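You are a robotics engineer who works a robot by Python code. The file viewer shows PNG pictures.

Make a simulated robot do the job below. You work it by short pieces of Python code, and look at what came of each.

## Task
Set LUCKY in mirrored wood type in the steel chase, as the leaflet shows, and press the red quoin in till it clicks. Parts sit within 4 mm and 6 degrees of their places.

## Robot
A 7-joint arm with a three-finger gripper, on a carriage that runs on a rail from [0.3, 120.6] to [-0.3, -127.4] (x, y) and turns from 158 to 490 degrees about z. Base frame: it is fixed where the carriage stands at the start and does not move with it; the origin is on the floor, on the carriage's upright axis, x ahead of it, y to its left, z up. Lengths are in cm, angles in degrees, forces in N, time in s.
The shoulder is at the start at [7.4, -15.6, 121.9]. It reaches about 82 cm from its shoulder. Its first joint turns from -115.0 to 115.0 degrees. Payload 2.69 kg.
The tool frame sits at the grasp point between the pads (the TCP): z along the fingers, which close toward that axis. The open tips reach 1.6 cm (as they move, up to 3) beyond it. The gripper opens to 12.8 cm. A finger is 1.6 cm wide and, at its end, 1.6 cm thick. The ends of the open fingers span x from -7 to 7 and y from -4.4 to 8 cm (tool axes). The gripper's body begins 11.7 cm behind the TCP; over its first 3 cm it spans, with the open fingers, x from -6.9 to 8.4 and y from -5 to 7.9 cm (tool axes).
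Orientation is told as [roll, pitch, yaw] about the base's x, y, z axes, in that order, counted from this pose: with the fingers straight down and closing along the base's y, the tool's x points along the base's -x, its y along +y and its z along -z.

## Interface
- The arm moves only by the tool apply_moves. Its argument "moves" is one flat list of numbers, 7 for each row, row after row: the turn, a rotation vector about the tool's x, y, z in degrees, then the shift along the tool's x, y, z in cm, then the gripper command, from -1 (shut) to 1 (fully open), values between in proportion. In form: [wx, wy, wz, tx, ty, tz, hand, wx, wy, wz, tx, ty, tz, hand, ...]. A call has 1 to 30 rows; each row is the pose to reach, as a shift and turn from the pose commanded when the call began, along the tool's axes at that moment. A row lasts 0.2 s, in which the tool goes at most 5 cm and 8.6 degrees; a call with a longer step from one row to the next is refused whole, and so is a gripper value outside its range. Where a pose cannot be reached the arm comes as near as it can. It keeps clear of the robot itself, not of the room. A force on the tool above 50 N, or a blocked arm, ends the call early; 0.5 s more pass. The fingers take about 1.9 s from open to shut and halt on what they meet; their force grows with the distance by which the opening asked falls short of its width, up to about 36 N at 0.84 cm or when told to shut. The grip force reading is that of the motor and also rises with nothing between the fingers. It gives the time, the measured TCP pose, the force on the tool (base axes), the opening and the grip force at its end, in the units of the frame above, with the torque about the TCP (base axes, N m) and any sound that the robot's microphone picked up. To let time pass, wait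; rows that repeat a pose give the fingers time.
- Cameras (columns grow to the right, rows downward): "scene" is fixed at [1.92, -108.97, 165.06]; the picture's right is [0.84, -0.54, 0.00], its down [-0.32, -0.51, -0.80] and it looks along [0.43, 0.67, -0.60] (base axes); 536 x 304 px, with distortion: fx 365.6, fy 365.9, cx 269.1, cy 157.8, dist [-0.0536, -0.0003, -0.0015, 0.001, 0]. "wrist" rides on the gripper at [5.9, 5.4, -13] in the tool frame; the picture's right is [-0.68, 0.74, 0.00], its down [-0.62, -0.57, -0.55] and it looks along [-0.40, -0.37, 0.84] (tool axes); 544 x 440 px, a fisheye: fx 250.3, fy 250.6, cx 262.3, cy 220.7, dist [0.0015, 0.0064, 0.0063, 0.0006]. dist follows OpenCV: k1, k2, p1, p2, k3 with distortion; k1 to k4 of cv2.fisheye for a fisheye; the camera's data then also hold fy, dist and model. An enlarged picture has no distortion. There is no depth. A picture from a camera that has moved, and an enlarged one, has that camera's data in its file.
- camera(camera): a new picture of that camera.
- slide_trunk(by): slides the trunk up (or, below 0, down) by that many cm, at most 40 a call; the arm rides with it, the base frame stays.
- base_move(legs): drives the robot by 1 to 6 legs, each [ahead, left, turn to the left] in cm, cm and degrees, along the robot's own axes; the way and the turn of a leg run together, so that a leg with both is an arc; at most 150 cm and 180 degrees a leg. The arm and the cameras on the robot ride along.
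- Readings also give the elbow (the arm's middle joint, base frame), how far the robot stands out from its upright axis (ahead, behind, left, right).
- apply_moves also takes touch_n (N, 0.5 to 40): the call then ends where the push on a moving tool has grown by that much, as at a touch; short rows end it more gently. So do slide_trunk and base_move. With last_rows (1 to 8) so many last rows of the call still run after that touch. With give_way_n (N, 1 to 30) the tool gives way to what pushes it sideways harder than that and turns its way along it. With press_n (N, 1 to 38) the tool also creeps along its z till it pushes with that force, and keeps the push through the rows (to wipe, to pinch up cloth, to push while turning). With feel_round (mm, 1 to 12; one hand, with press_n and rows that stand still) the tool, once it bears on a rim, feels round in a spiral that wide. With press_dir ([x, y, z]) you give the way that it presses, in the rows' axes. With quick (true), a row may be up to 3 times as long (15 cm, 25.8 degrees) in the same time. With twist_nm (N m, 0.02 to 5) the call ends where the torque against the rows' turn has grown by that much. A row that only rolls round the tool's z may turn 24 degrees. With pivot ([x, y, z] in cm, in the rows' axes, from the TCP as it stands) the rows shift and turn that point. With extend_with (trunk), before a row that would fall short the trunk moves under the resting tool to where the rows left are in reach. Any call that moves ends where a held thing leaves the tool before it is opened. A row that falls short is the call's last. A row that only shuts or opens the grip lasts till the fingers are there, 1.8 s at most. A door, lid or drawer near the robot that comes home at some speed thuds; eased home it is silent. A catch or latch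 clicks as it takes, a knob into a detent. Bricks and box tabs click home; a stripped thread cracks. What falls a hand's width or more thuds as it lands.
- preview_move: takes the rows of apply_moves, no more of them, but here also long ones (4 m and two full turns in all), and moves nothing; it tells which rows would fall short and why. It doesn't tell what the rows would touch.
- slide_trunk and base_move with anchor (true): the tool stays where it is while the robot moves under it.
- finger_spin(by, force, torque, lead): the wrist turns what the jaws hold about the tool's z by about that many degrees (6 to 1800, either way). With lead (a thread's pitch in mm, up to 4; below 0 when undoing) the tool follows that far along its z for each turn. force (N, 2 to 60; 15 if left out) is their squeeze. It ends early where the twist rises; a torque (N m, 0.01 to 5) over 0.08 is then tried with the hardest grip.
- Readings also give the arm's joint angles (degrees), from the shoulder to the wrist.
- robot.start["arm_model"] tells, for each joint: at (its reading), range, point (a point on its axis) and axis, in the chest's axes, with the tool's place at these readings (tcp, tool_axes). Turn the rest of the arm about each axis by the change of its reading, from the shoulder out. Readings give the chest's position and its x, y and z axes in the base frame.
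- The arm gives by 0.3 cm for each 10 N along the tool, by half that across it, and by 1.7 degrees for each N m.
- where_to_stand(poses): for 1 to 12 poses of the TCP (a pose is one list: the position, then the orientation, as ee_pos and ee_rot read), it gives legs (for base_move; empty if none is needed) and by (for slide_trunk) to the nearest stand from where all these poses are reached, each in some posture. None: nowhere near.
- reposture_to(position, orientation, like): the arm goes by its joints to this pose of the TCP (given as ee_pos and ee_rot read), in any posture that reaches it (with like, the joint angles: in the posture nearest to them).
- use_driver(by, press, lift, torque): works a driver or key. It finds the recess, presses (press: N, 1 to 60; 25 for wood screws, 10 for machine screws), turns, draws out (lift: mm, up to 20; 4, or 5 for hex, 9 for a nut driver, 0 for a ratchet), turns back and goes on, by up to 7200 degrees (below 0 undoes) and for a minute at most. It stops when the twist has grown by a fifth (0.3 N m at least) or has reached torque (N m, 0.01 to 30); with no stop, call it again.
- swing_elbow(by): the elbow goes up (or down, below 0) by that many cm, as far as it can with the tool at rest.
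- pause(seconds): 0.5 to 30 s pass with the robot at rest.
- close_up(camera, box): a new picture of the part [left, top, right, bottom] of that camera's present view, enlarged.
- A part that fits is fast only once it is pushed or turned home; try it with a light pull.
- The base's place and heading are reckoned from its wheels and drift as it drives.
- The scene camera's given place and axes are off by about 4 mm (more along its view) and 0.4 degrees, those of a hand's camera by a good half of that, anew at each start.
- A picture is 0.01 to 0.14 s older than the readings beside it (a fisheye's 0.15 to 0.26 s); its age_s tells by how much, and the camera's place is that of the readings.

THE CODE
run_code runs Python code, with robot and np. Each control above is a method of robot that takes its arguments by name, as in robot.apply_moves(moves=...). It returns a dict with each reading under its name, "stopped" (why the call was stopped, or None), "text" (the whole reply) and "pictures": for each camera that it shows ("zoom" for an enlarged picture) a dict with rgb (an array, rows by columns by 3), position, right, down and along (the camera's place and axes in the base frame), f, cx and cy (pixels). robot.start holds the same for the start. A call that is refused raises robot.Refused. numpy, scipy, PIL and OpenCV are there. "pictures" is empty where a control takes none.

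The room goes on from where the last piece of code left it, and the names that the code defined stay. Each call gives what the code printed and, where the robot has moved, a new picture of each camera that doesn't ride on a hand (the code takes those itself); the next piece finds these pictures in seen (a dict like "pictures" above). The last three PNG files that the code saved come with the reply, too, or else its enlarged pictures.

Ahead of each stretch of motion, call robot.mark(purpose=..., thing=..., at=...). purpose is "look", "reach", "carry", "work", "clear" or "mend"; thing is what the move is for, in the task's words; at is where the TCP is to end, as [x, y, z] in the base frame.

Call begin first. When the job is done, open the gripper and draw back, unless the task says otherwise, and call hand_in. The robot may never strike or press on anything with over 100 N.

Request:
begin()

```text
The code runs in /workdir/runs/start0.
time_s: 0.0
ee_pos: [9.35, -41.72, 122.97]
ee_rot: [0.0, 0.0, 0.1]
ft_force: [-0.4, 0.3, -0.1]
moment: [0.0, -0.01, -0.04]
opening: 12.81
gripper_force: 0.1
joint angles: [84.8, 0.8, -1.8, 104.7, -27.4, 92.0, -113.0]
elbow: [7.39, -18.59, 152.66]
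trunk travel left (down, up): [-85.6, 13.4]
robot x, y, heading: [-0.07, -0.1, -0.1]
stands out: [21.8, 21.8, 141.6, 148.5]
chest position: [0.01, -0.14, 123.94]
chest axes: [[1.0, 0.0, 0.0], [0.0, 1.0, 0.0], [0.0, 0.0, 1.0]]
at 0 s; pictures: scene
```

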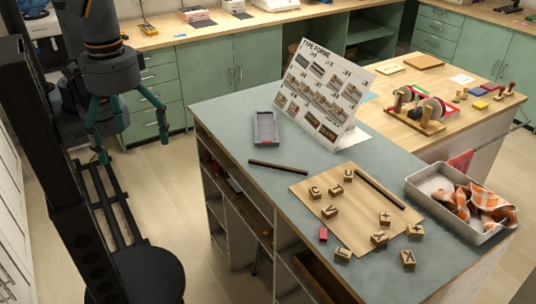

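```python
from PIL import Image
import cv2
print(robot.start.keys())
print(robot.start['arm_model'])
def sv(p,name,s=1):
    im=Image.fromarray(p['rgb'])
    if s!=1: im=im.resize((int(im.width*s),int(im.height*s)),Image.LANCZOS)
    im.save(name)
r=robot.close_up(camera='scene',box=[265,30,385,160]); z1=r['pictures']['zoom']; print(z1['rgb'].shape,{k:v for k,v in z1.items() if k!='rgb'}); sv(z1,'a.png')
r=robot.close_up(camera='scene',box=[280,155,440,280]); z2=r['pictures']['zoom']; sv(z2,'b.png')
r=robot.close_up(camera='scene',box=[230,95,330,185]); z3=r['pictures']['zoom']; sv(z3,'c.png')
```

```text
dict_keys(['stopped', 'text', 'time_s', 'ee_pos', 'ee_rot', 'ft_force', 'moment', 'opening', 'gripper_force', 'joint angles', 'elbow', 'trunk travel left (down, up)', 'robot x, y, heading', 'stands out', 'chest position', 'chest axes', 'pictures', 'arm_model'])
{'at': [84.8, 0.85, -1.76, 104.7, -27.38, 92.0, -113.02], 'range': [[-112.0, 112.0], [-135.0, 135.0], [-18.0, 155.0], [2.0, 147.0], [-164.0, 164.0], [-164.0, 164.0], [-172.0, 172.0]], 'point': [[6.0, 0.0, -10.0], [7.42, -15.64, -2.0], [7.42, -15.64, 0.0], [7.62, -18.26, 28.82], [8.23, -26.29, 30.57], [9.4, -41.69, 27.02], [9.41, -41.69, 20.02]], 'axis': [[0.0, 0.0, -1.0], [0.0, 0.0, -1.0], [0.9971, 0.0759, 0.0], [0.9971, 0.0759, 0.0], [0.0739, -0.9718, -0.2239], [0.7969, -0.3388, -0.5001], [0.0001, -0.0001, -1.0]], 'slides': [False, False, False, False, False, False, False], 'tcp': [9.41, -41.69, -0.98], 'tool_axes': [[-1.0, 0.0002, -0.0001], [0.0002, 1.0, -0.0001], [0.0001, -0.0001, -1.0]]}
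(306, 536, 3) {'position': array([   1.92, -108.97,  165.06]), 'right': array([ 0.8424, -0.5388,  0.    ]), 'down': array([-0.3231, -0.5051, -0.8003]), 'along': array([ 0.4312,  0.6742, -0.5996]), 'f': 854.1, 'cx': 136.1, 'cy': 301.0, 'age_s': 0.107}
at 0 s; pictures: a.png, b.png, c.png
```

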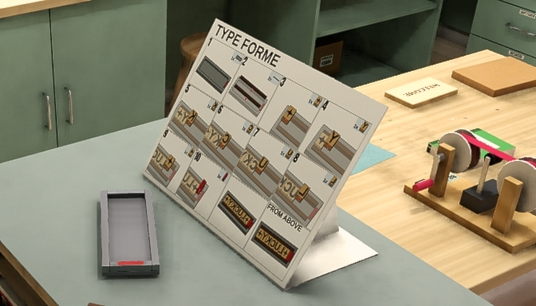

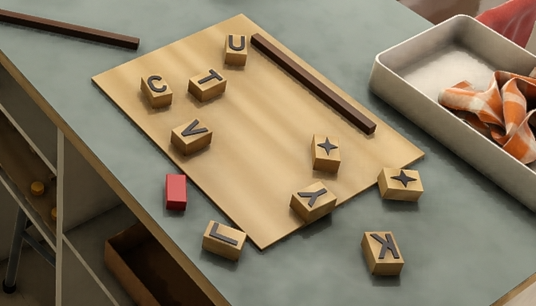

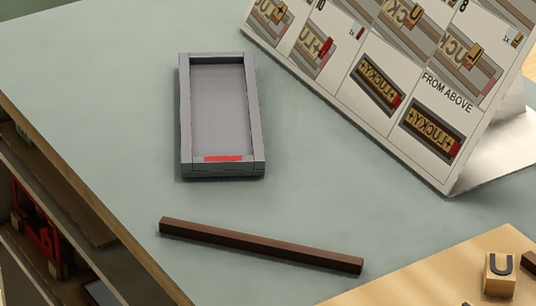

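```python
def cu(box,name,cam='scene',s=2):
    r=robot.close_up(camera=cam,box=box); z=r['pictures']['zoom']; sv(z,name,s); return z
za=cu([285,45,345,85],'a.png')
zb=cu([320,65,380,105],'b.png')
zc=cu([270,70,330,110],'c.png')
```

```text
at 0 s; pictures: a.png, b.png, c.png
```

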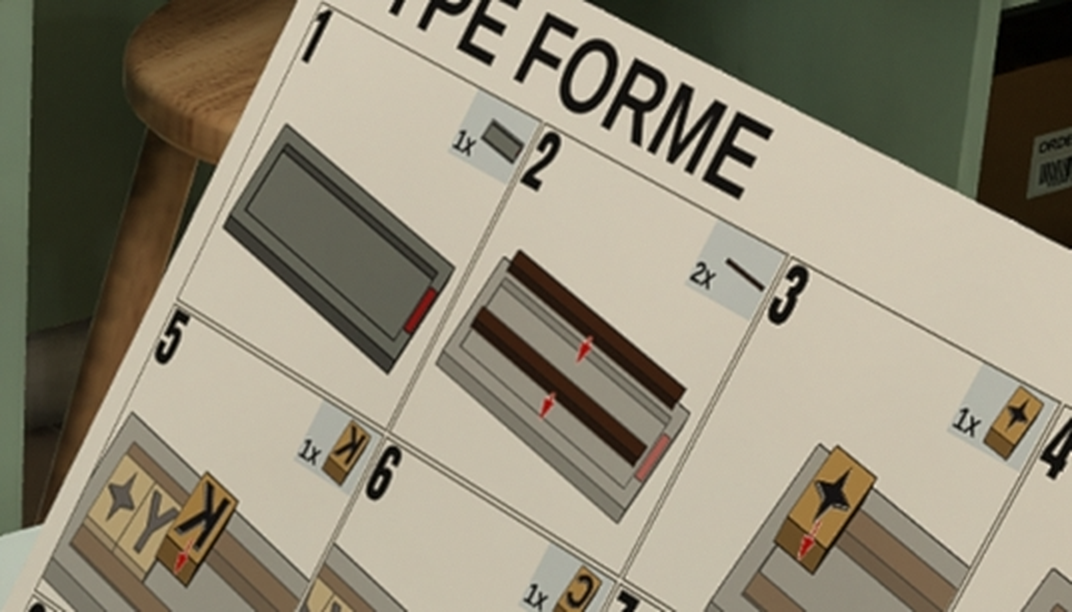

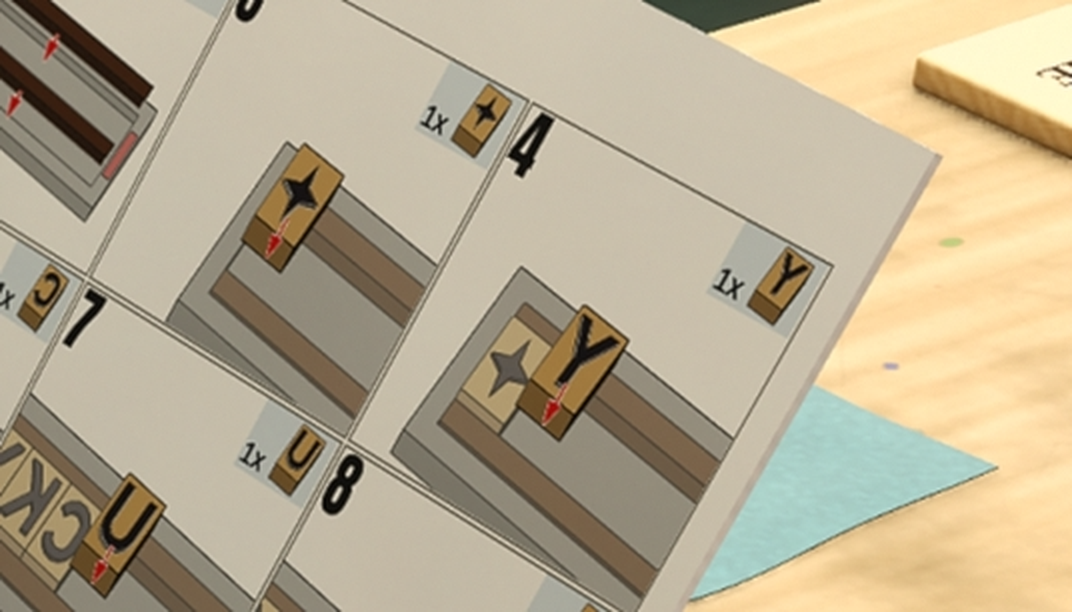

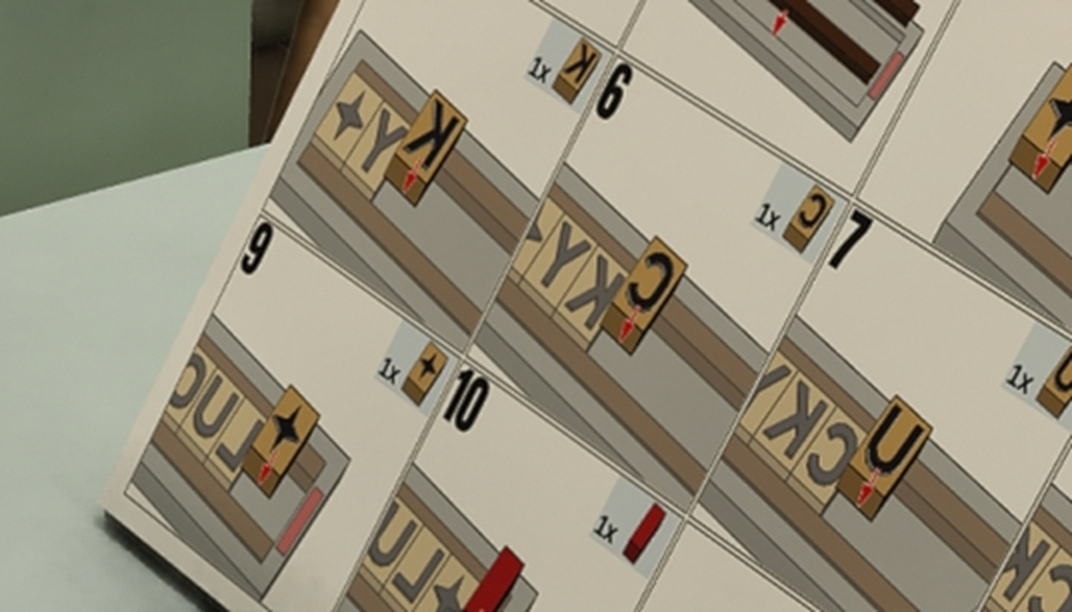

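```python
zd=cu([305,88,365,128],'a.png')
ze=cu([268,88,328,128],'b.png')
zf=cu([295,108,355,148],'c.png')
```

```text
at 0 s; pictures: a.png, b.png, c.png
```

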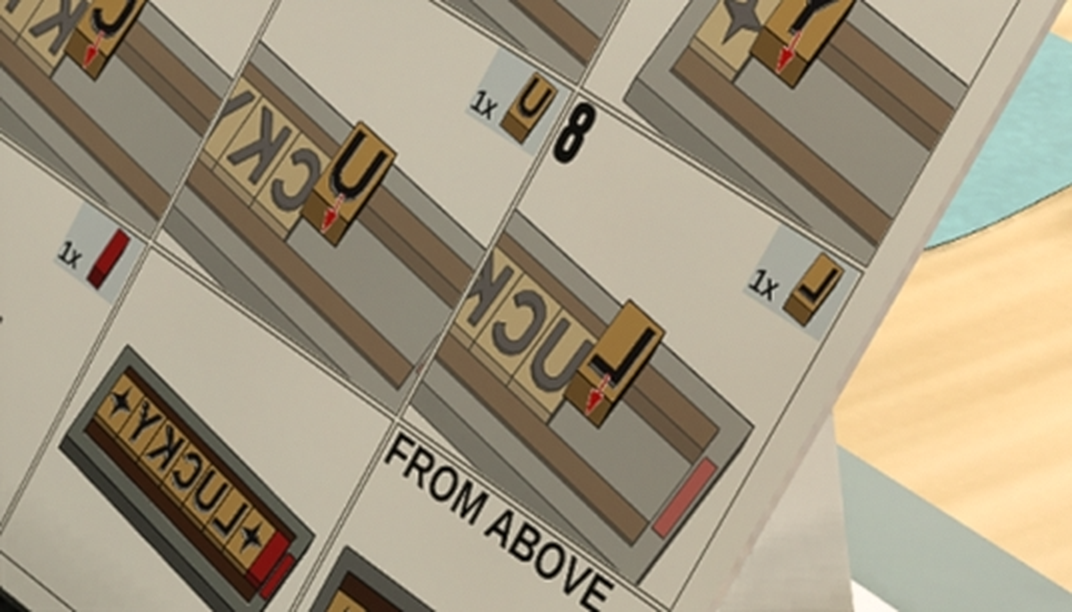

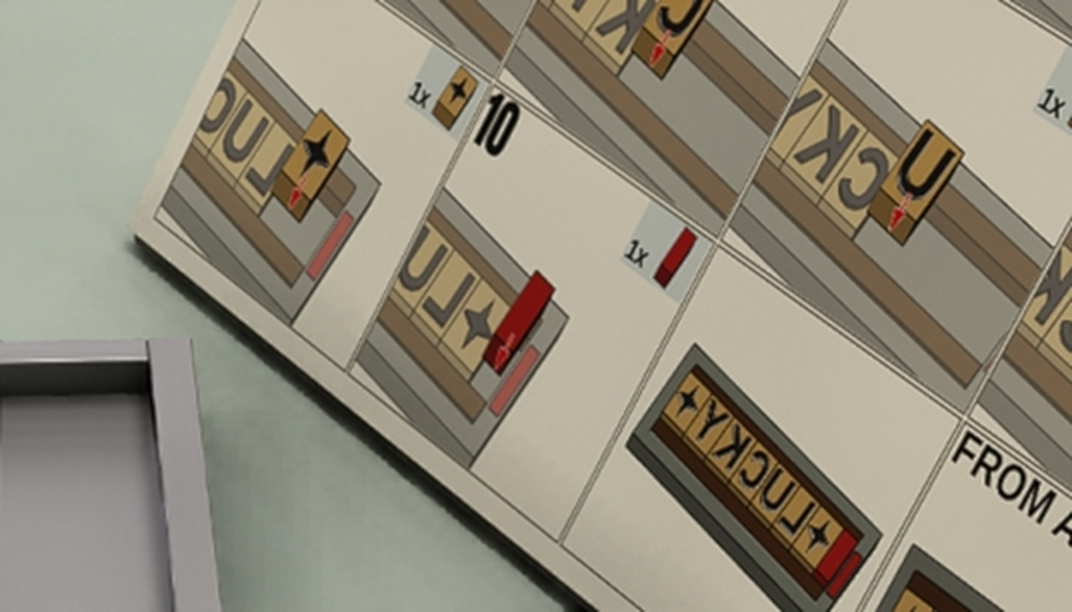

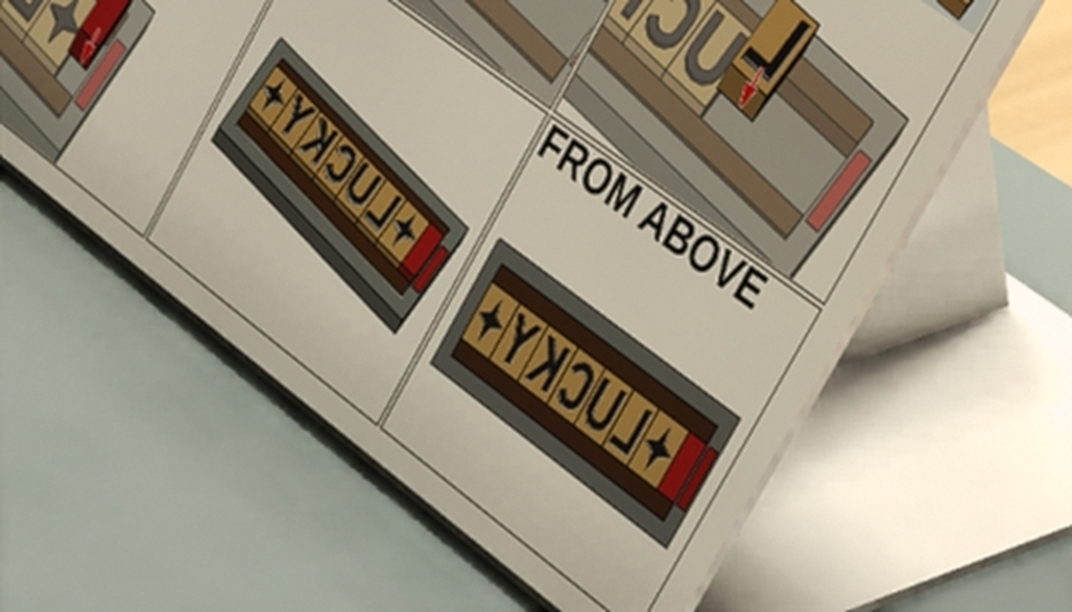

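```python
zch=cu([225,103,310,152],'a.png')
zb1=cu([295,165,375,222],'b.png')
zb2=cu([355,205,435,272],'c.png')
for z in (zch,zb1,zb2): print({k:v for k,v in z.items() if k!='rgb'})
```

```text
{'position': array([   1.92, -108.97,  165.06]), 'right': array([ 0.8424, -0.5388,  0.    ]), 'down': array([-0.3231, -0.5051, -0.8003]), 'along': array([ 0.4312,  0.6742, -0.5996]), 'f': 2286.1, 'cx': 278.1, 'cy': 342.6, 'age_s': 0.107}
{'position': array([   1.92, -108.97,  165.06]), 'right': array([ 0.8424, -0.5388,  0.    ]), 'down': array([-0.3231, -0.5051, -0.8003]), 'along': array([ 0.4312,  0.6742, -0.5996]), 'f': 1951.6, 'cx': -85.4, 'cy': -38.5, 'age_s': 0.107}
{'position': array([   1.92, -108.97,  165.06]), 'right': array([ 0.8424, -0.5388,  0.    ]), 'down': array([-0.3231, -0.5051, -0.8003]), 'along': array([ 0.4312,  0.6742, -0.5996]), 'f': 1626.3, 'cx': -299.0, 'cy': -210.8, 'age_s': 0.107}
at 0 s; pictures: a.png, b.png, c.png
```

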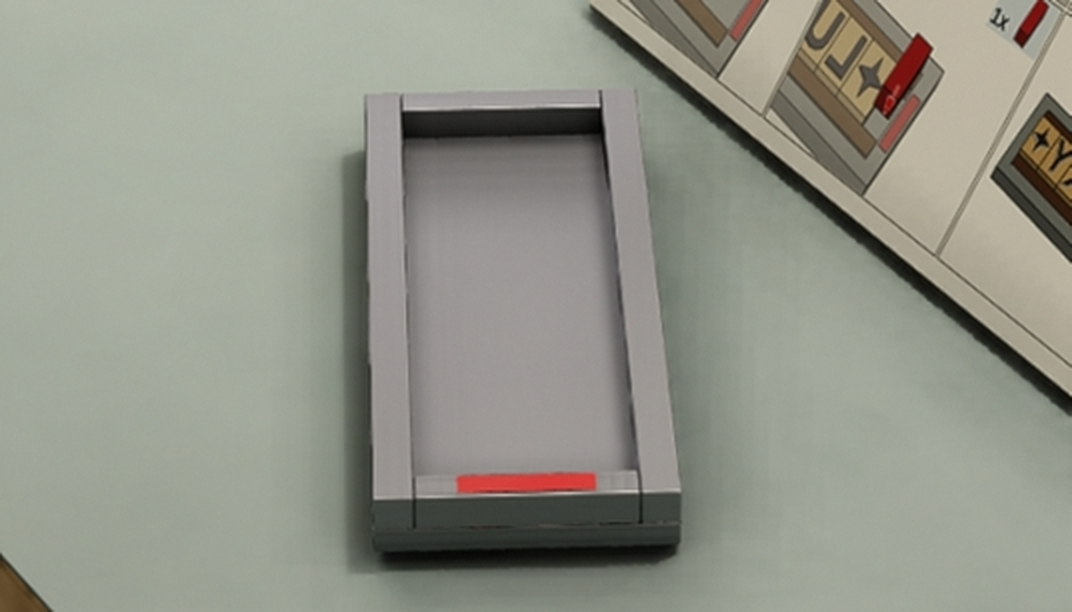

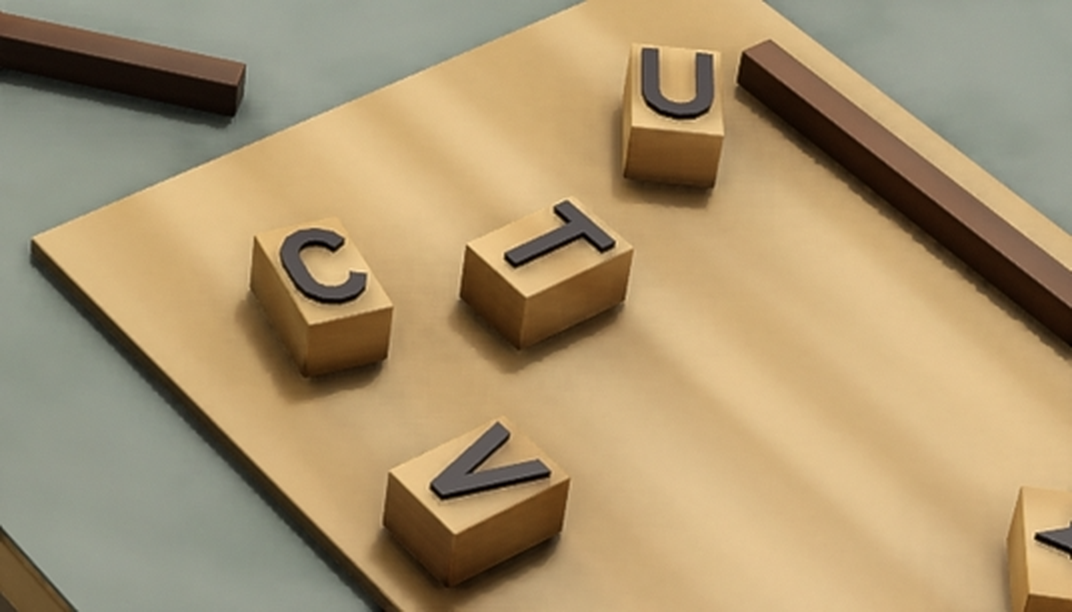

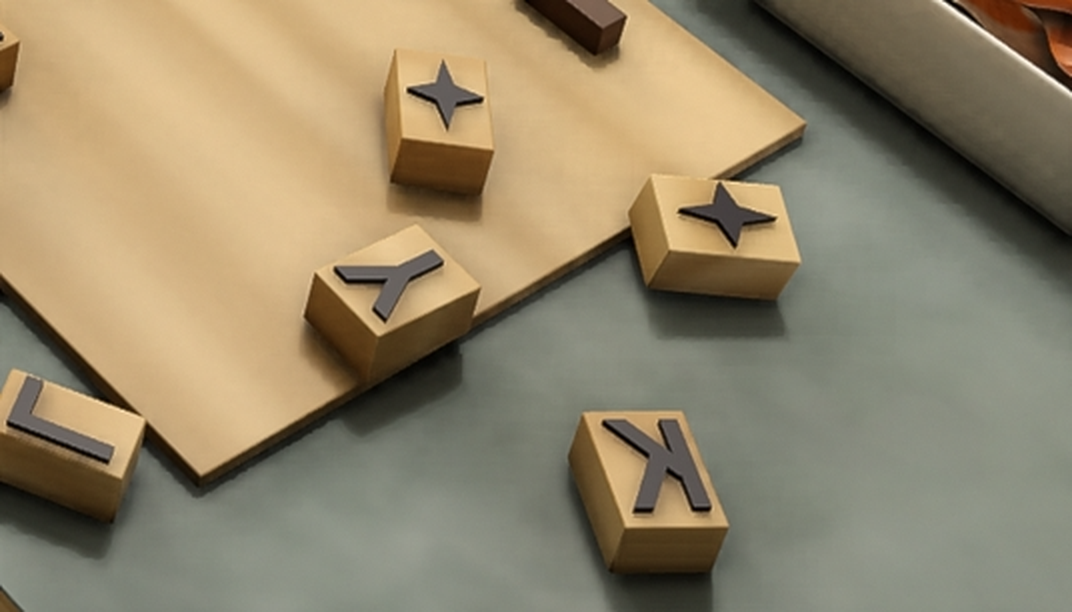

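```python
zq=cu([295,220,375,268],'a.png')
w=robot.camera(camera='wrist')['pictures']['wrist']; sv(w,'b.png',2)
print({k:v for k,v in w.items() if k!='rgb'})
zg=cu([60,50,200,180],'c.png')
```

```text
{'position': array([  3.42, -36.35, 135.85]), 'right': array([0.6764, 0.7365, 0.0008]), 'down': array([ 0.6158, -0.5662,  0.548 ]), 'along': array([ 0.404 , -0.3701, -0.8364]), 'f': 250.3, 'cx': 262.3, 'cy': 220.7, 'fy': 250.6, 'dist': array([0.0015, 0.0064, 0.0063, 0.0006]), 'model': 'fisheye', 'age_s': 0.173}
at 0 s; pictures: a.png, b.png, c.png
```

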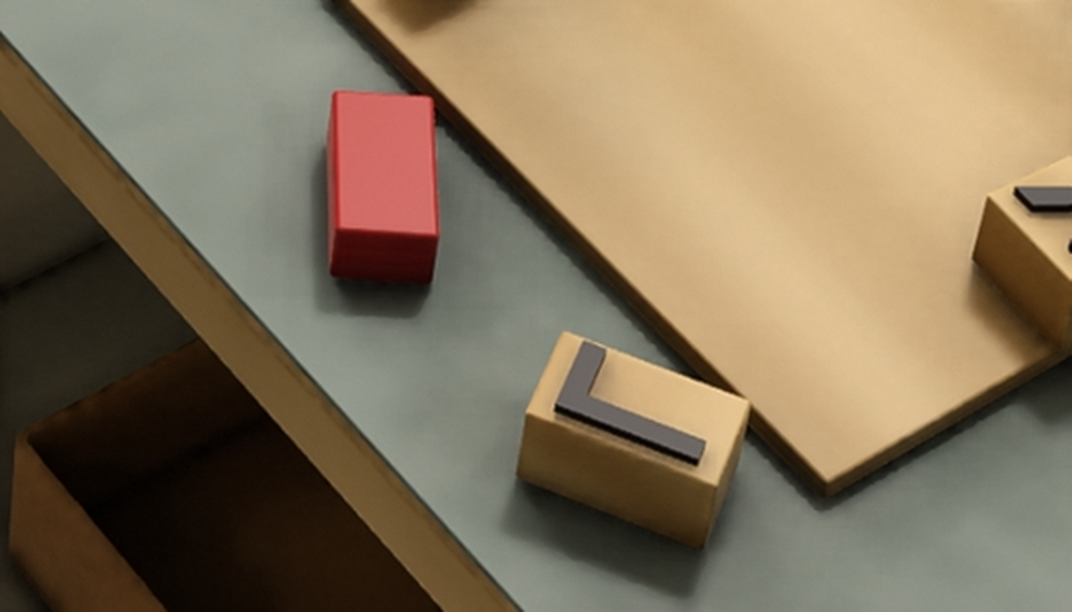

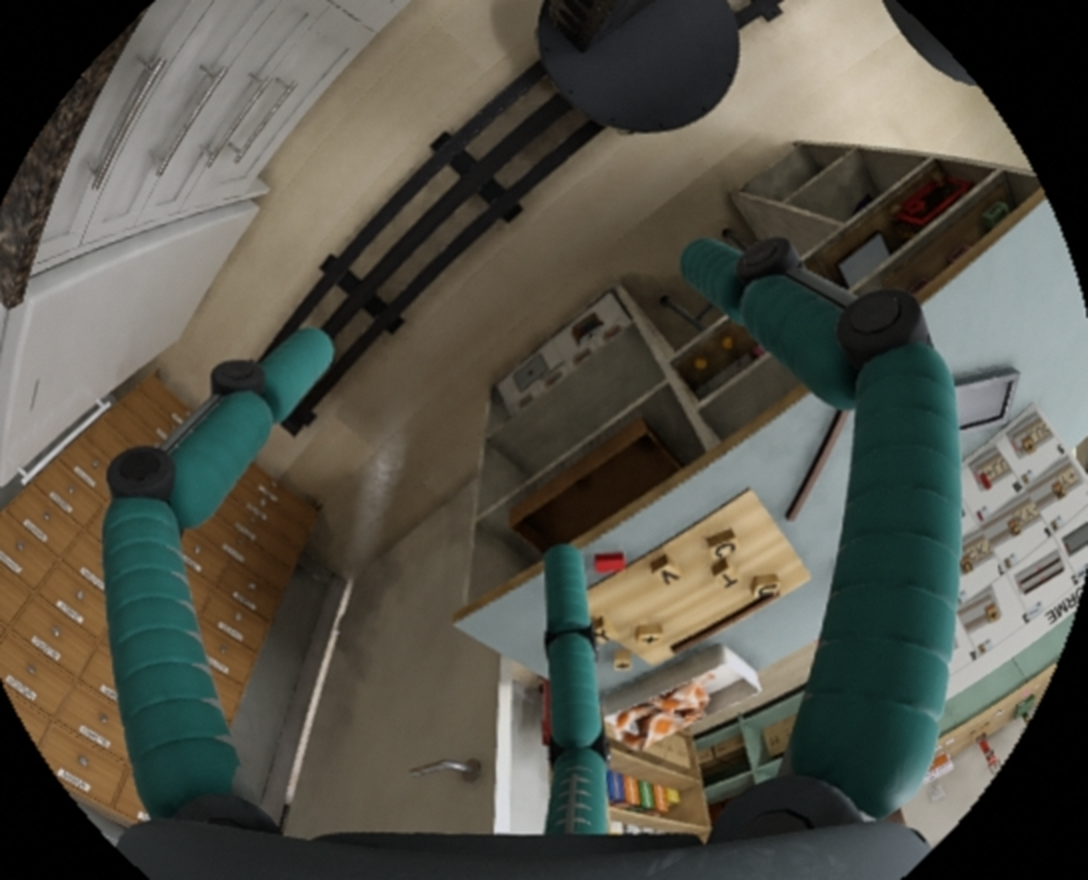

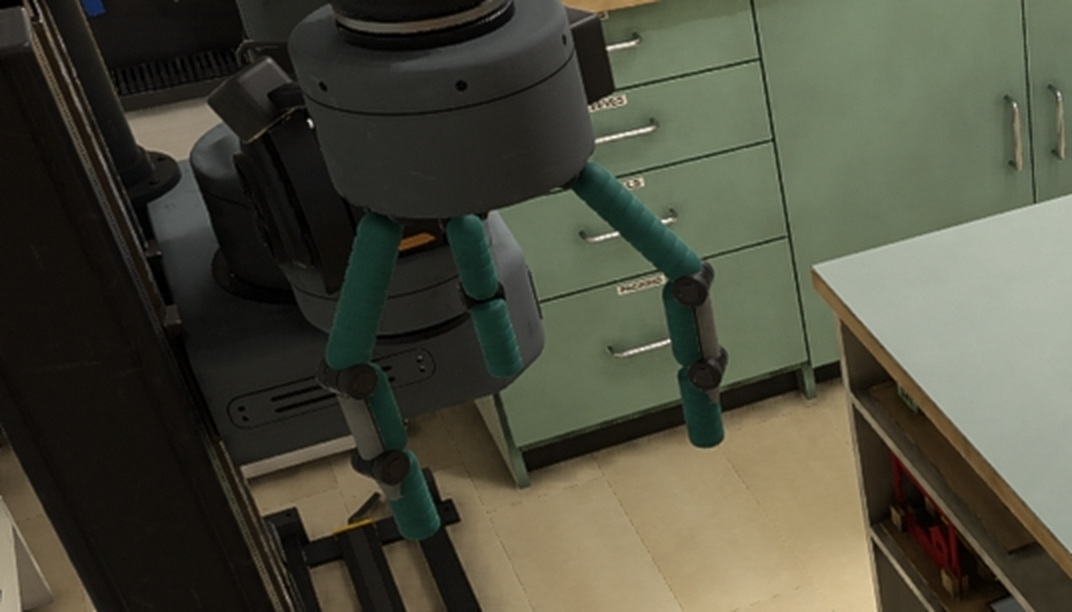

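```python
wa=cu([285,235,415,335],'a.png','wrist')
wb=cu([380,170,520,270],'b.png','wrist')
for z in (wa,wb): print(z['rgb'].shape,{k:v for k,v in z.items() if k!='rgb'})
zs=cu([240,145,325,194],'c.png')
```

```text
(544, 544, 3) {'position': array([  3.42, -36.35, 135.85]), 'right': array([0.6764, 0.7365, 0.0008]), 'down': array([ 0.6158, -0.5662,  0.548 ]), 'along': array([ 0.404 , -0.3701, -0.8364]), 'f': 814.5, 'cx': -74.2, 'cy': 17.5, 'age_s': 0.173}
(544, 544, 3) {'position': array([  3.42, -36.35, 135.85]), 'right': array([0.6764, 0.7365, 0.0008]), 'down': array([ 0.6158, -0.5662,  0.548 ]), 'along': array([ 0.404 , -0.3701, -0.8364]), 'f': 480.8, 'cx': -244.2, 'cy': 274.0, 'age_s': 0.173}
at 0 s; pictures: a.png, b.png, c.png
```

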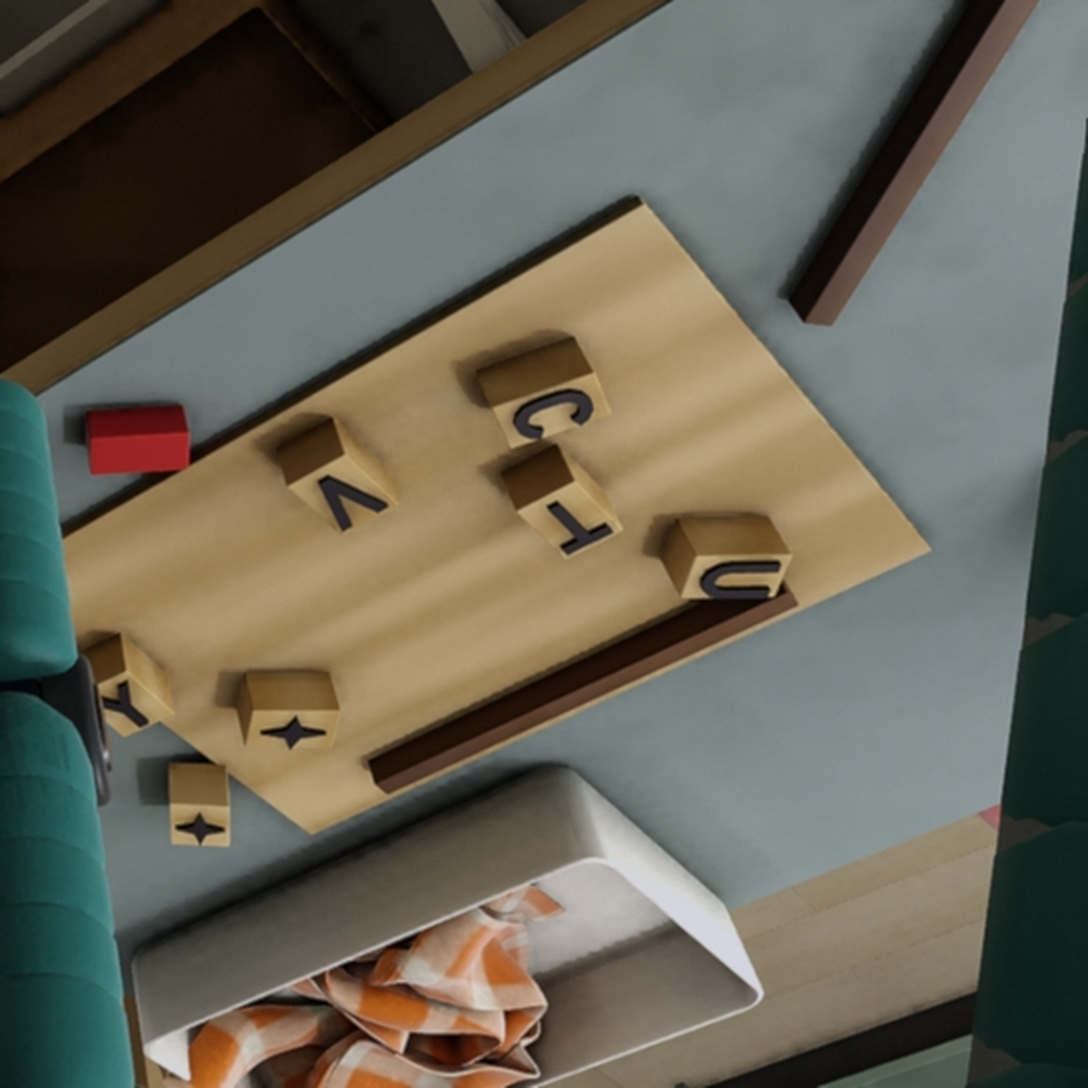

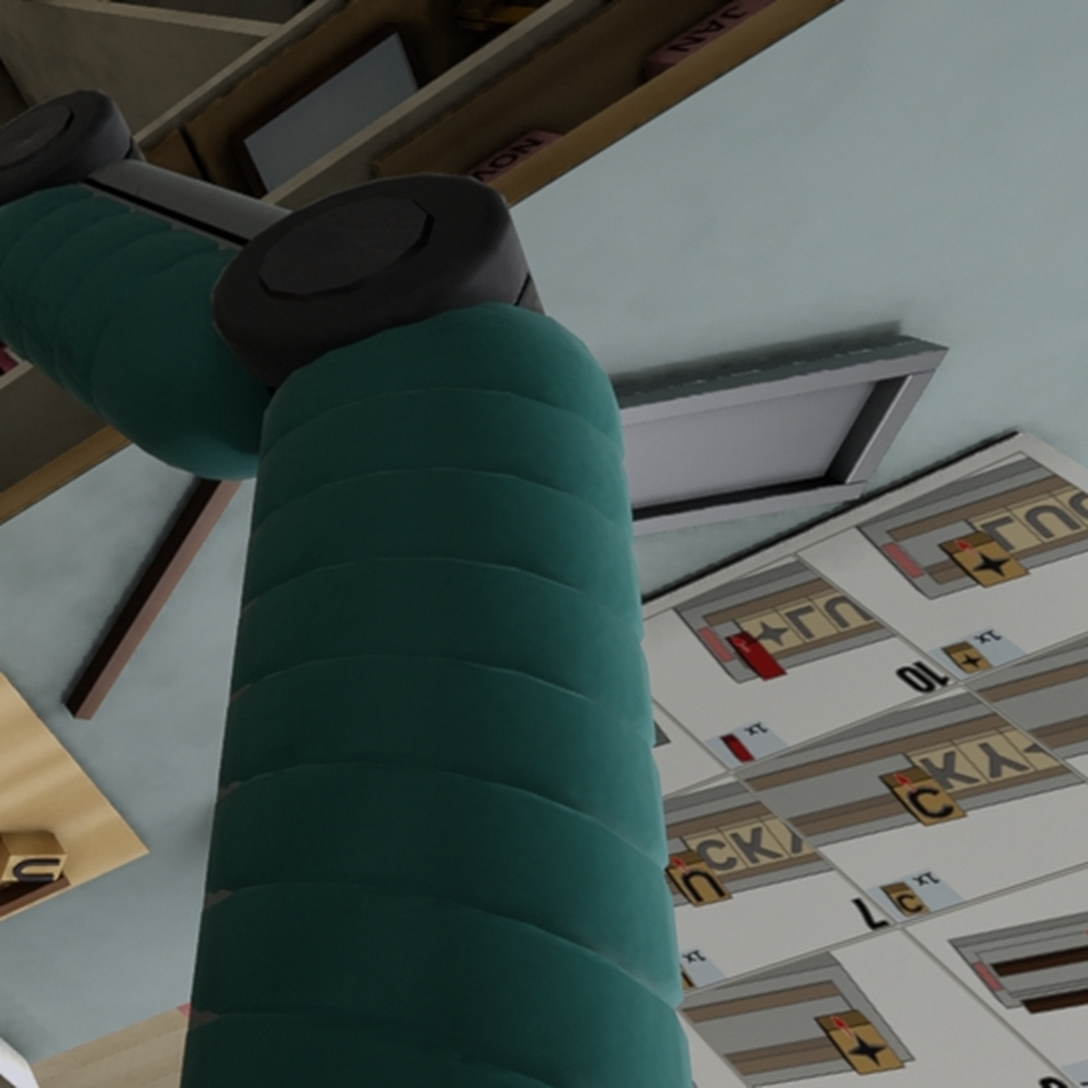

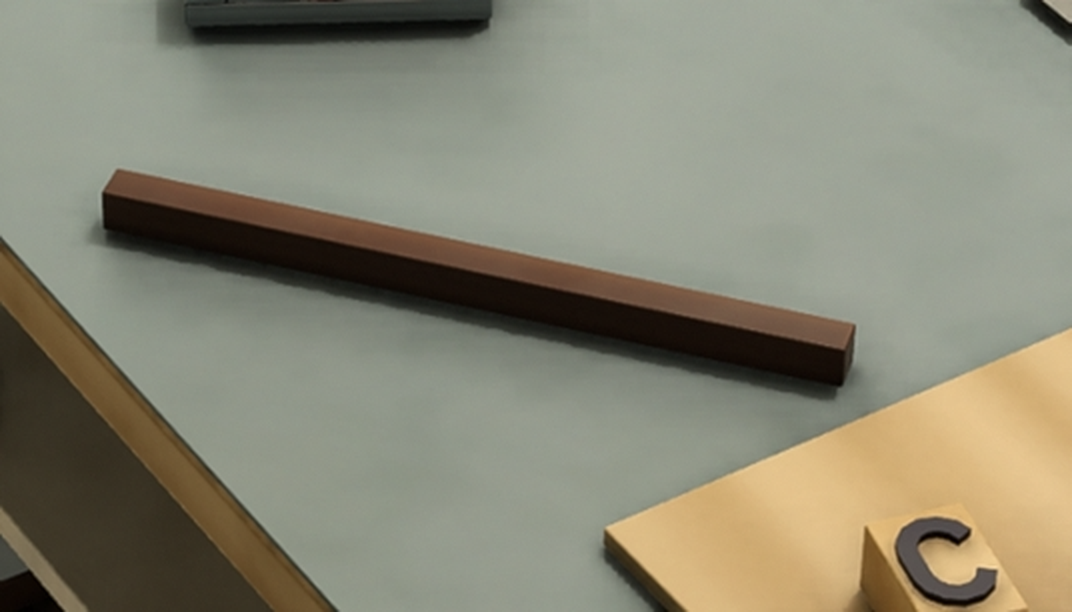

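```python
np.set_printoptions(precision=2,suppress=True,linewidth=150)
def ray(p,uv,s=2):
    u=(uv[0]+0.5)/s-0.5; v=(uv[1]+0.5)/s-0.5
    d=np.array(p['right'])*(u-p['cx'])/p['f']+np.array(p['down'])*(v-p['cy'])/p.get('fy',p['f'])+np.array(p['along'])
    return np.array(p['position']),d/np.linalg.norm(d)
def tri(*rs):
    A=np.zeros((3,3));b=np.zeros(3)
    for o,d in rs:
        M=np.eye(3)-np.outer(d,d);A+=M;b+=M@o
    x=np.linalg.solve(A,b)
    return x,[round(float(np.linalg.norm(np.cross(x-o,d))),2) for o,d in rs]
def onz(p,uv,z,s=2):
    o,d=ray(p,uv,s); return o+d*(z-o[2])/d[2]
pairs={'board nearleft':((zb1,(32,239)),(wa,(643,203))),
'board far right':((zb2,(806,123)),(wa,(312,834))),
'C top a':((zb1,(254,236)),(wa,(595,373))),
'C top b':((zb1,(309,324)),(wa,(491,408))),
'C top c':((zb1,(393,306)),(wa,(510,448))),
'U top a':((zb1,(632,127)),(wa,(695,555))),
'U top b':((zb1,(633,43)),(wa,(791,554))),
'V':((zb1,(456,534)),(wa,(288,486))),
'quoin':((zq,(335,92)),(wa,(189,434))),
'quoin2':((zq,(336,229)),(wa,(89,441))),
'star2':((zb2,(801,262)),(wa,(172,845))),
'strip':((zs,(856,324)),(wa,(832,325))),
'strip2':((zs,(846,350)),(wa,(804,322))),
'chase':((zch,(365,95)),(wb,(948,348))),
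}
for k,v in pairs.items(): print(k,*tri(*[ray(*q) for q in v]))
```

```text
board nearleft [ 52.28 -40.45  89.1 ] [0.83, 0.83]
board far right [ 77.62 -72.45  89.44] [0.49, 0.49]
C top a [ 56.33 -45.63  91.26] [0.71, 0.71]
C top b [ 55.2  -49.5   91.41] [0.76, 0.76]
C top c [ 57.69 -50.11  91.35] [0.73, 0.73]
U top a [ 68.7  -47.74  91.22] [0.67, 0.67]
U top b [ 71.45 -44.76  91.16] [0.68, 0.68]
V [ 53.47 -57.8   91.43] [0.72, 0.72]
quoin [ 49.27 -59.45  90.47] [0.7, 0.7]
quoin2 [ 46.74 -62.55  90.64] [0.72, 0.72]
star2 [ 71.23 -76.81  91.04] [0.49, 0.49]
strip [ 62.12 -37.9   89.68] [0.76, 0.76]
strip2 [ 61.23 -38.63  89.7 ] [0.77, 0.77]
chase [67.83  6.14 89.24] [0.82, 0.82]
at 0 s; pictures: none, as the robot has not moved
```

```python
def quad(name,p,pts,z):
    P=np.array([onz(p,q,z) for q in pts])
    e=[P[(i+1)%4]-P[i] for i in range(4)]
    print(name,'c',P.mean(0),'len',np.array([np.linalg.norm(x) for x in e]),'ang',np.array([np.degrees(np.arctan2(x[1],x[0])) for x in e]))
    return P
def height(p,top,bot,zb):
    B=onz(p,bot,zb); o,d=ray(p,top)
    t=np.dot(B[:2]-o[:2],d[:2])/np.dot(d[:2],d[:2]); return (o+t*d)[2]-zb
ZT=88.5
print('hC',height(zb1,(309,324),(305,377),ZT+.5),'hL',height(zq,(716,486),(703,547),ZT),'hq',height(zq,(438,234),(433,283),ZT),'strip',height(zs,(846,350),(842,386),ZT),'chase',height(zch,(374,499),(377,551),ZT),'chase floor',height(zch,(375,529),(377,551),ZT),'board',height(zq,(828,483),(826,497),ZT))
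quad('chase out',zch,[(374,499),(681,491),(636,90),(365,95)],ZT+2.4)
quad('chase in',zch,[(412,476),(638,470),(600,107),(403,110)],ZT+2.4)
quad('C',zb1,[(309,324),(393,306),(334,217),(254,236)],ZT+2.8)
quad('U',zb1,[(632,127),(724,135),(720,51),(633,43)],ZT+2.8)
quad('T',zb1,[(467,244),(526,298),(634,250),(572,196)],ZT+2.8)
quad('V',zb1,[(387,472),(456,534),(571,477),(502,416)],ZT+2.8)
quad('S1',zb2,[(401,138),(494,150),(486,59),(395,49)],ZT+2.8)
quad('S2',zb2,[(801,262),(780,185),(650,174),(668,250)],ZT+2.3)
quad('Y',zb2,[(480,288),(415,224),(315,273),(380,336)],ZT+2.8)
quad('K',zb2,[(624,528),(729,527),(683,410),(583,411)],ZT+2.3)
quad('L',zq,[(564,331),(525,413),(716,486),(751,401)],ZT+2.3)
quad('Q',zq,[(336,229),(439,234),(433,96),(335,91)],ZT+2.0)
quad('strip1',zs,[(103,192),(846,350),(856,324),(117,169)],ZT+1.5)
zs2=cu([345,160,415,215],'a.png')
```

```text
hC 2.013114556329711 hL 1.9380028545057257 hq 1.5534605713984035 strip 1.219416222903405 chase 1.8341749820545346 chase floor 0.78043744587589 board 0.43773020490731085
chase out c [65.3  -7.39 90.9 ] len [ 8.8  23.24  8.87 23.32] ang [ -29.97   59.78  149.53 -120.05]
chase in c [65.31 -7.35 90.9 ] len [ 6.52 21.05  6.41 21.16] ang [ -29.9    59.95  149.15 -120.36]
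C c [ 57.88 -47.23  91.3 ] len [2.52 3.96 2.5  3.87] ang [ -15.65   75.86  166.54 -104.45]
U c [ 71.84 -46.57  91.3 ] len [2.67 3.99 2.59 4.02] ang [ -40.5    48.71  138.81 -132.37]
T c [ 63.94 -49.93  91.3 ] len [2.64 3.91 2.72 3.9 ] ang [-91.8   -1.61  88.38 179.63]
V c [ 56.35 -55.84  91.3 ] len [2.74 3.92 2.76 3.96] ang [-88.46  -0.45  90.61 179.78]
S1 c [ 67.76 -66.28  91.3 ] len [2.77 3.96 2.8  3.9 ] ang [ -42.97   45.89  138.33 -133.69]
S2 c [ 71.62 -74.02  90.8 ] len [3.09 3.85 3.07 3.84] ang [  49.72  140.69 -130.02  -39.59]
Y c [ 61.09 -70.7   91.3 ] len [2.79 3.91 2.72 3.81] ang [ 84.92 176.5  -92.91  -4.57]
K c [ 62.46 -79.14  90.8 ] len [2.89 3.99 2.85 3.99] ang [ -31.95   57.46  148.11 -123.1 ]
L c [ 49.68 -69.12  90.8 ] len [2.35 3.95 2.35 3.93] ang [-150.43  -59.5    30.15  120.49]
Q c [ 49.72 -61.15  90.5 ] len [2.15 3.86 2.11 3.88] ang [ -36.21   52.    143.49 -128.58]
strip1 c [ 55.91 -29.7   90.  ] len [20.72  1.13 20.73  1.09] ang [ -51.68   39.29  128.43 -140.45]
at 0 s; pictures: a.png
```

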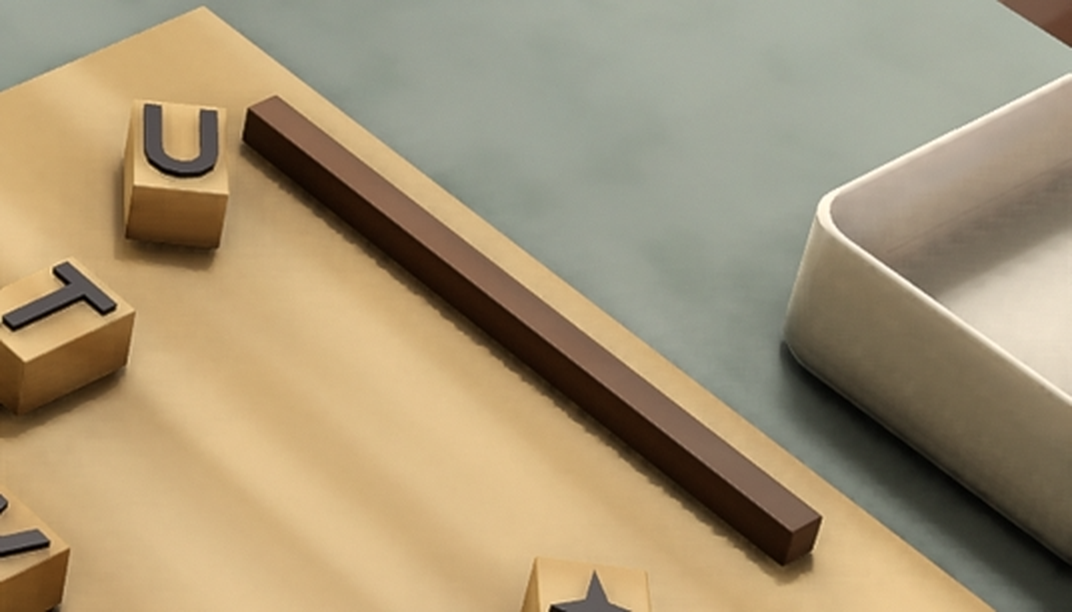

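```python
quad('strip2',zs2,[(793,533),(822,516),(277,95),(247,108)],ZT+1.65)
print('leaflet bottom',onz(z1,(143,176),ZT,1),onz(z1,(285,291),ZT,1))
# leaflet top corners: intersect rays with vertical planes through the bottom corners
A=onz(z1,(143,176),ZT,1);B=onz(z1,(285,291),ZT,1);e=(A-B)/np.linalg.norm(A-B)
for uv,P in (((216,19),A),((388,106),B)):
    o,d=ray(z1,uv,1); print('top',o+d*np.dot(P-o,e)/np.dot(d,e))
print('tray',tri(ray(zs2,(825,200)),ray(wa,(595,860))))
zf1=cu([75,85,185,175],'a.png')
zf2=cu([135,105,195,150],'b.png')
wf=cu([250,255,320,335],'c.png','wrist')
```

```text
strip2 c [ 76.23 -55.77  90.15] len [ 1.14 20.84  1.19 20.88] ang [  0.96  88.94 178.91 -90.93]
leaflet bottom [78.93  9.05 88.5 ] [ 77.39 -32.94  88.5 ]
top [ 93.57   8.52 115.22]
top [ 92.12 -33.47 115.15]
tray (array([ 81.75, -60.58,  93.86]), [0.67, 0.67])
at 0 s; pictures: a.png, b.png, c.png
```

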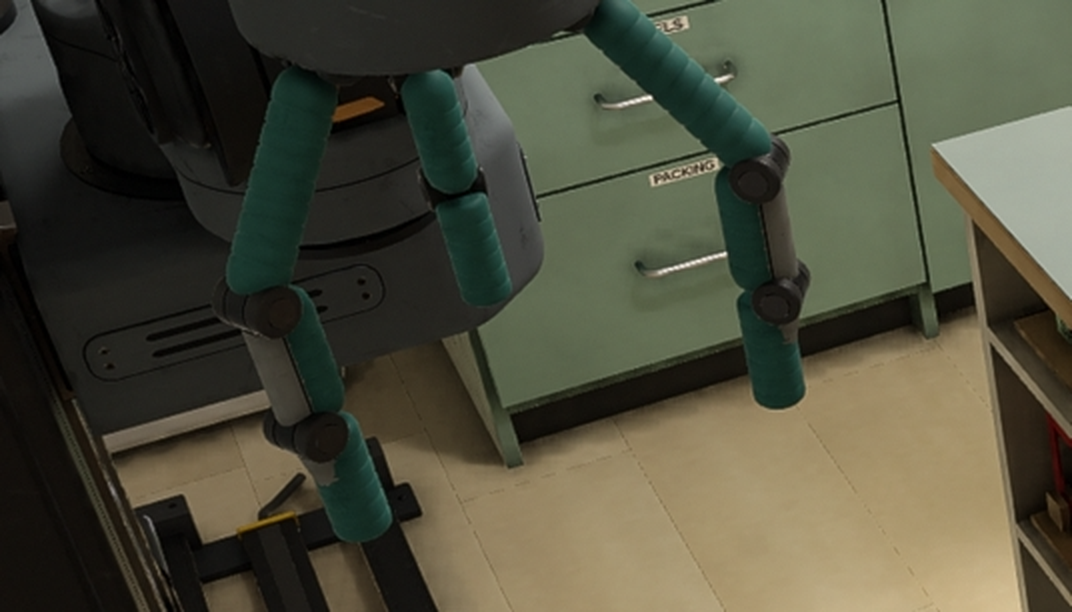

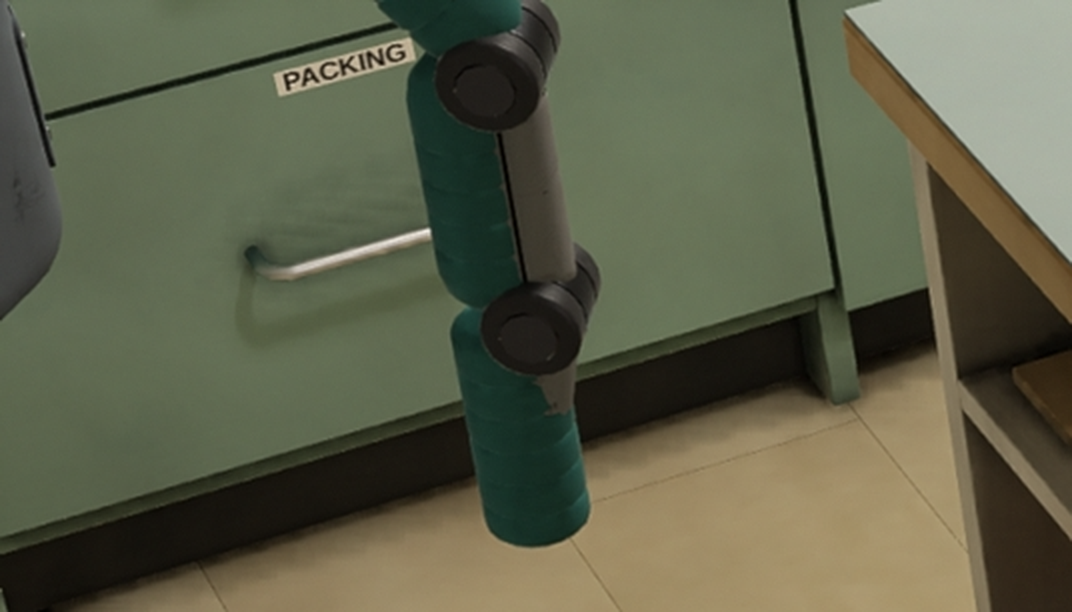

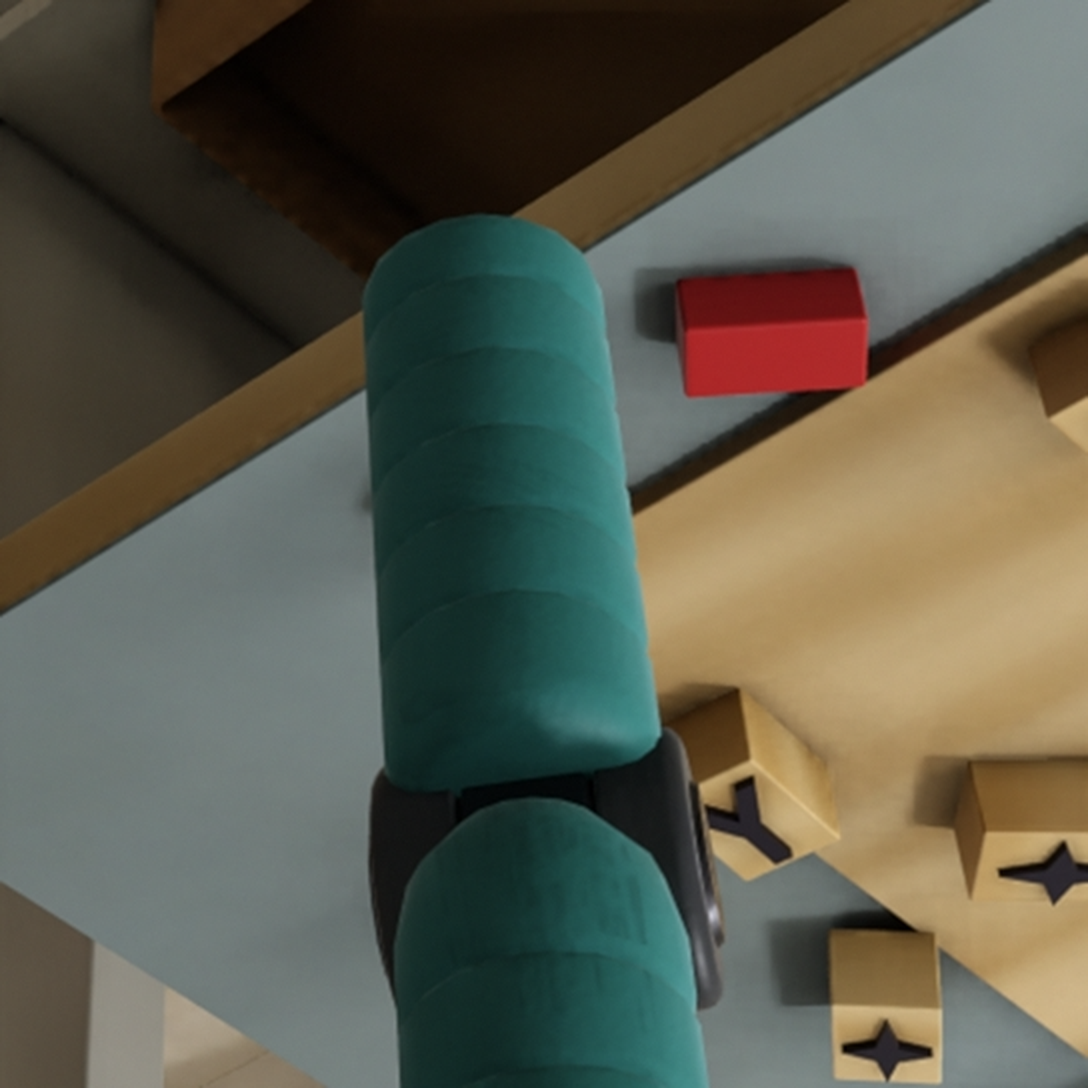

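```python
from scipy.spatial.transform import Rotation as Rot, Slerp
from scipy.optimize import least_squares
R0=np.diag([-1.,1,-1])
def Rof(rpy): return Rot.from_euler('xyz',rpy,degrees=True).as_matrix()@R0
def rpy_of(R): return Rot.from_matrix(R@R0.T).as_euler('xyz',degrees=True)
S=robot.start
cmdP=np.array(S['ee_pos'],float); cmdR=Rof(S['ee_rot']); cmdG=1.0
def row(P,R,g,P0=None,R0_=None):
    P0=cmdP if P0 is None else P0; Rr=cmdR if R0_ is None else R0_
    return list(np.degrees(Rot.from_matrix(Rr.T@R).as_rotvec()))+list(Rr.T@(np.array(P)-P0))+[g]
def prev(poses):
    m=[]
    for P,rpy in poses: m+=row(P,Rof(rpy),0)
    r=robot.preview_move(moves=[float(x) for x in m]); return r
r=prev([([40,-35,110],[0,0,40]),([55.5,-30,98],[0,0,68]),([55.5,-30,91.5],[0,0,68]),([60,-20,97],[0,0,30]),([65,-7.4,92],[0,0,0])])
print(r)
for poses in ([[55.5,-30,91.5,0,0,68],[65,-7.4,92,0,0,0]],[[75.5,-55.8,92,0,0,-30]],[[75.5,-55.8,92,0,-8,0]],[[71,-46.5,93,0,0,-12]],[[69.5,0,93,0,0,-90]]):
    print(poses,robot.where_to_stand(poses=poses)['text'])
```

```text
{'stopped': None, 'text': 'every row is in reach', 'every row is in reach': '', 'pictures': {}}
[[55.5, -30, 91.5, 0, 0, 68], [65, -7.4, 92, 0, 0, 0]] legs: [[-0.02, -7.74, 0.0], [0.0, 0.0, 60.0]]
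by: 0.0
[[75.5, -55.8, 92, 0, 0, -30]] legs: None
by: None
[[75.5, -55.8, 92, 0, -8, 0]] legs: None
by: None
[[71, -46.5, 93, 0, 0, -12]] legs: None
by: None
[[69.5, 0, 93, 0, 0, -90]] legs: None
by: None
at 0 s; pictures: scene
```

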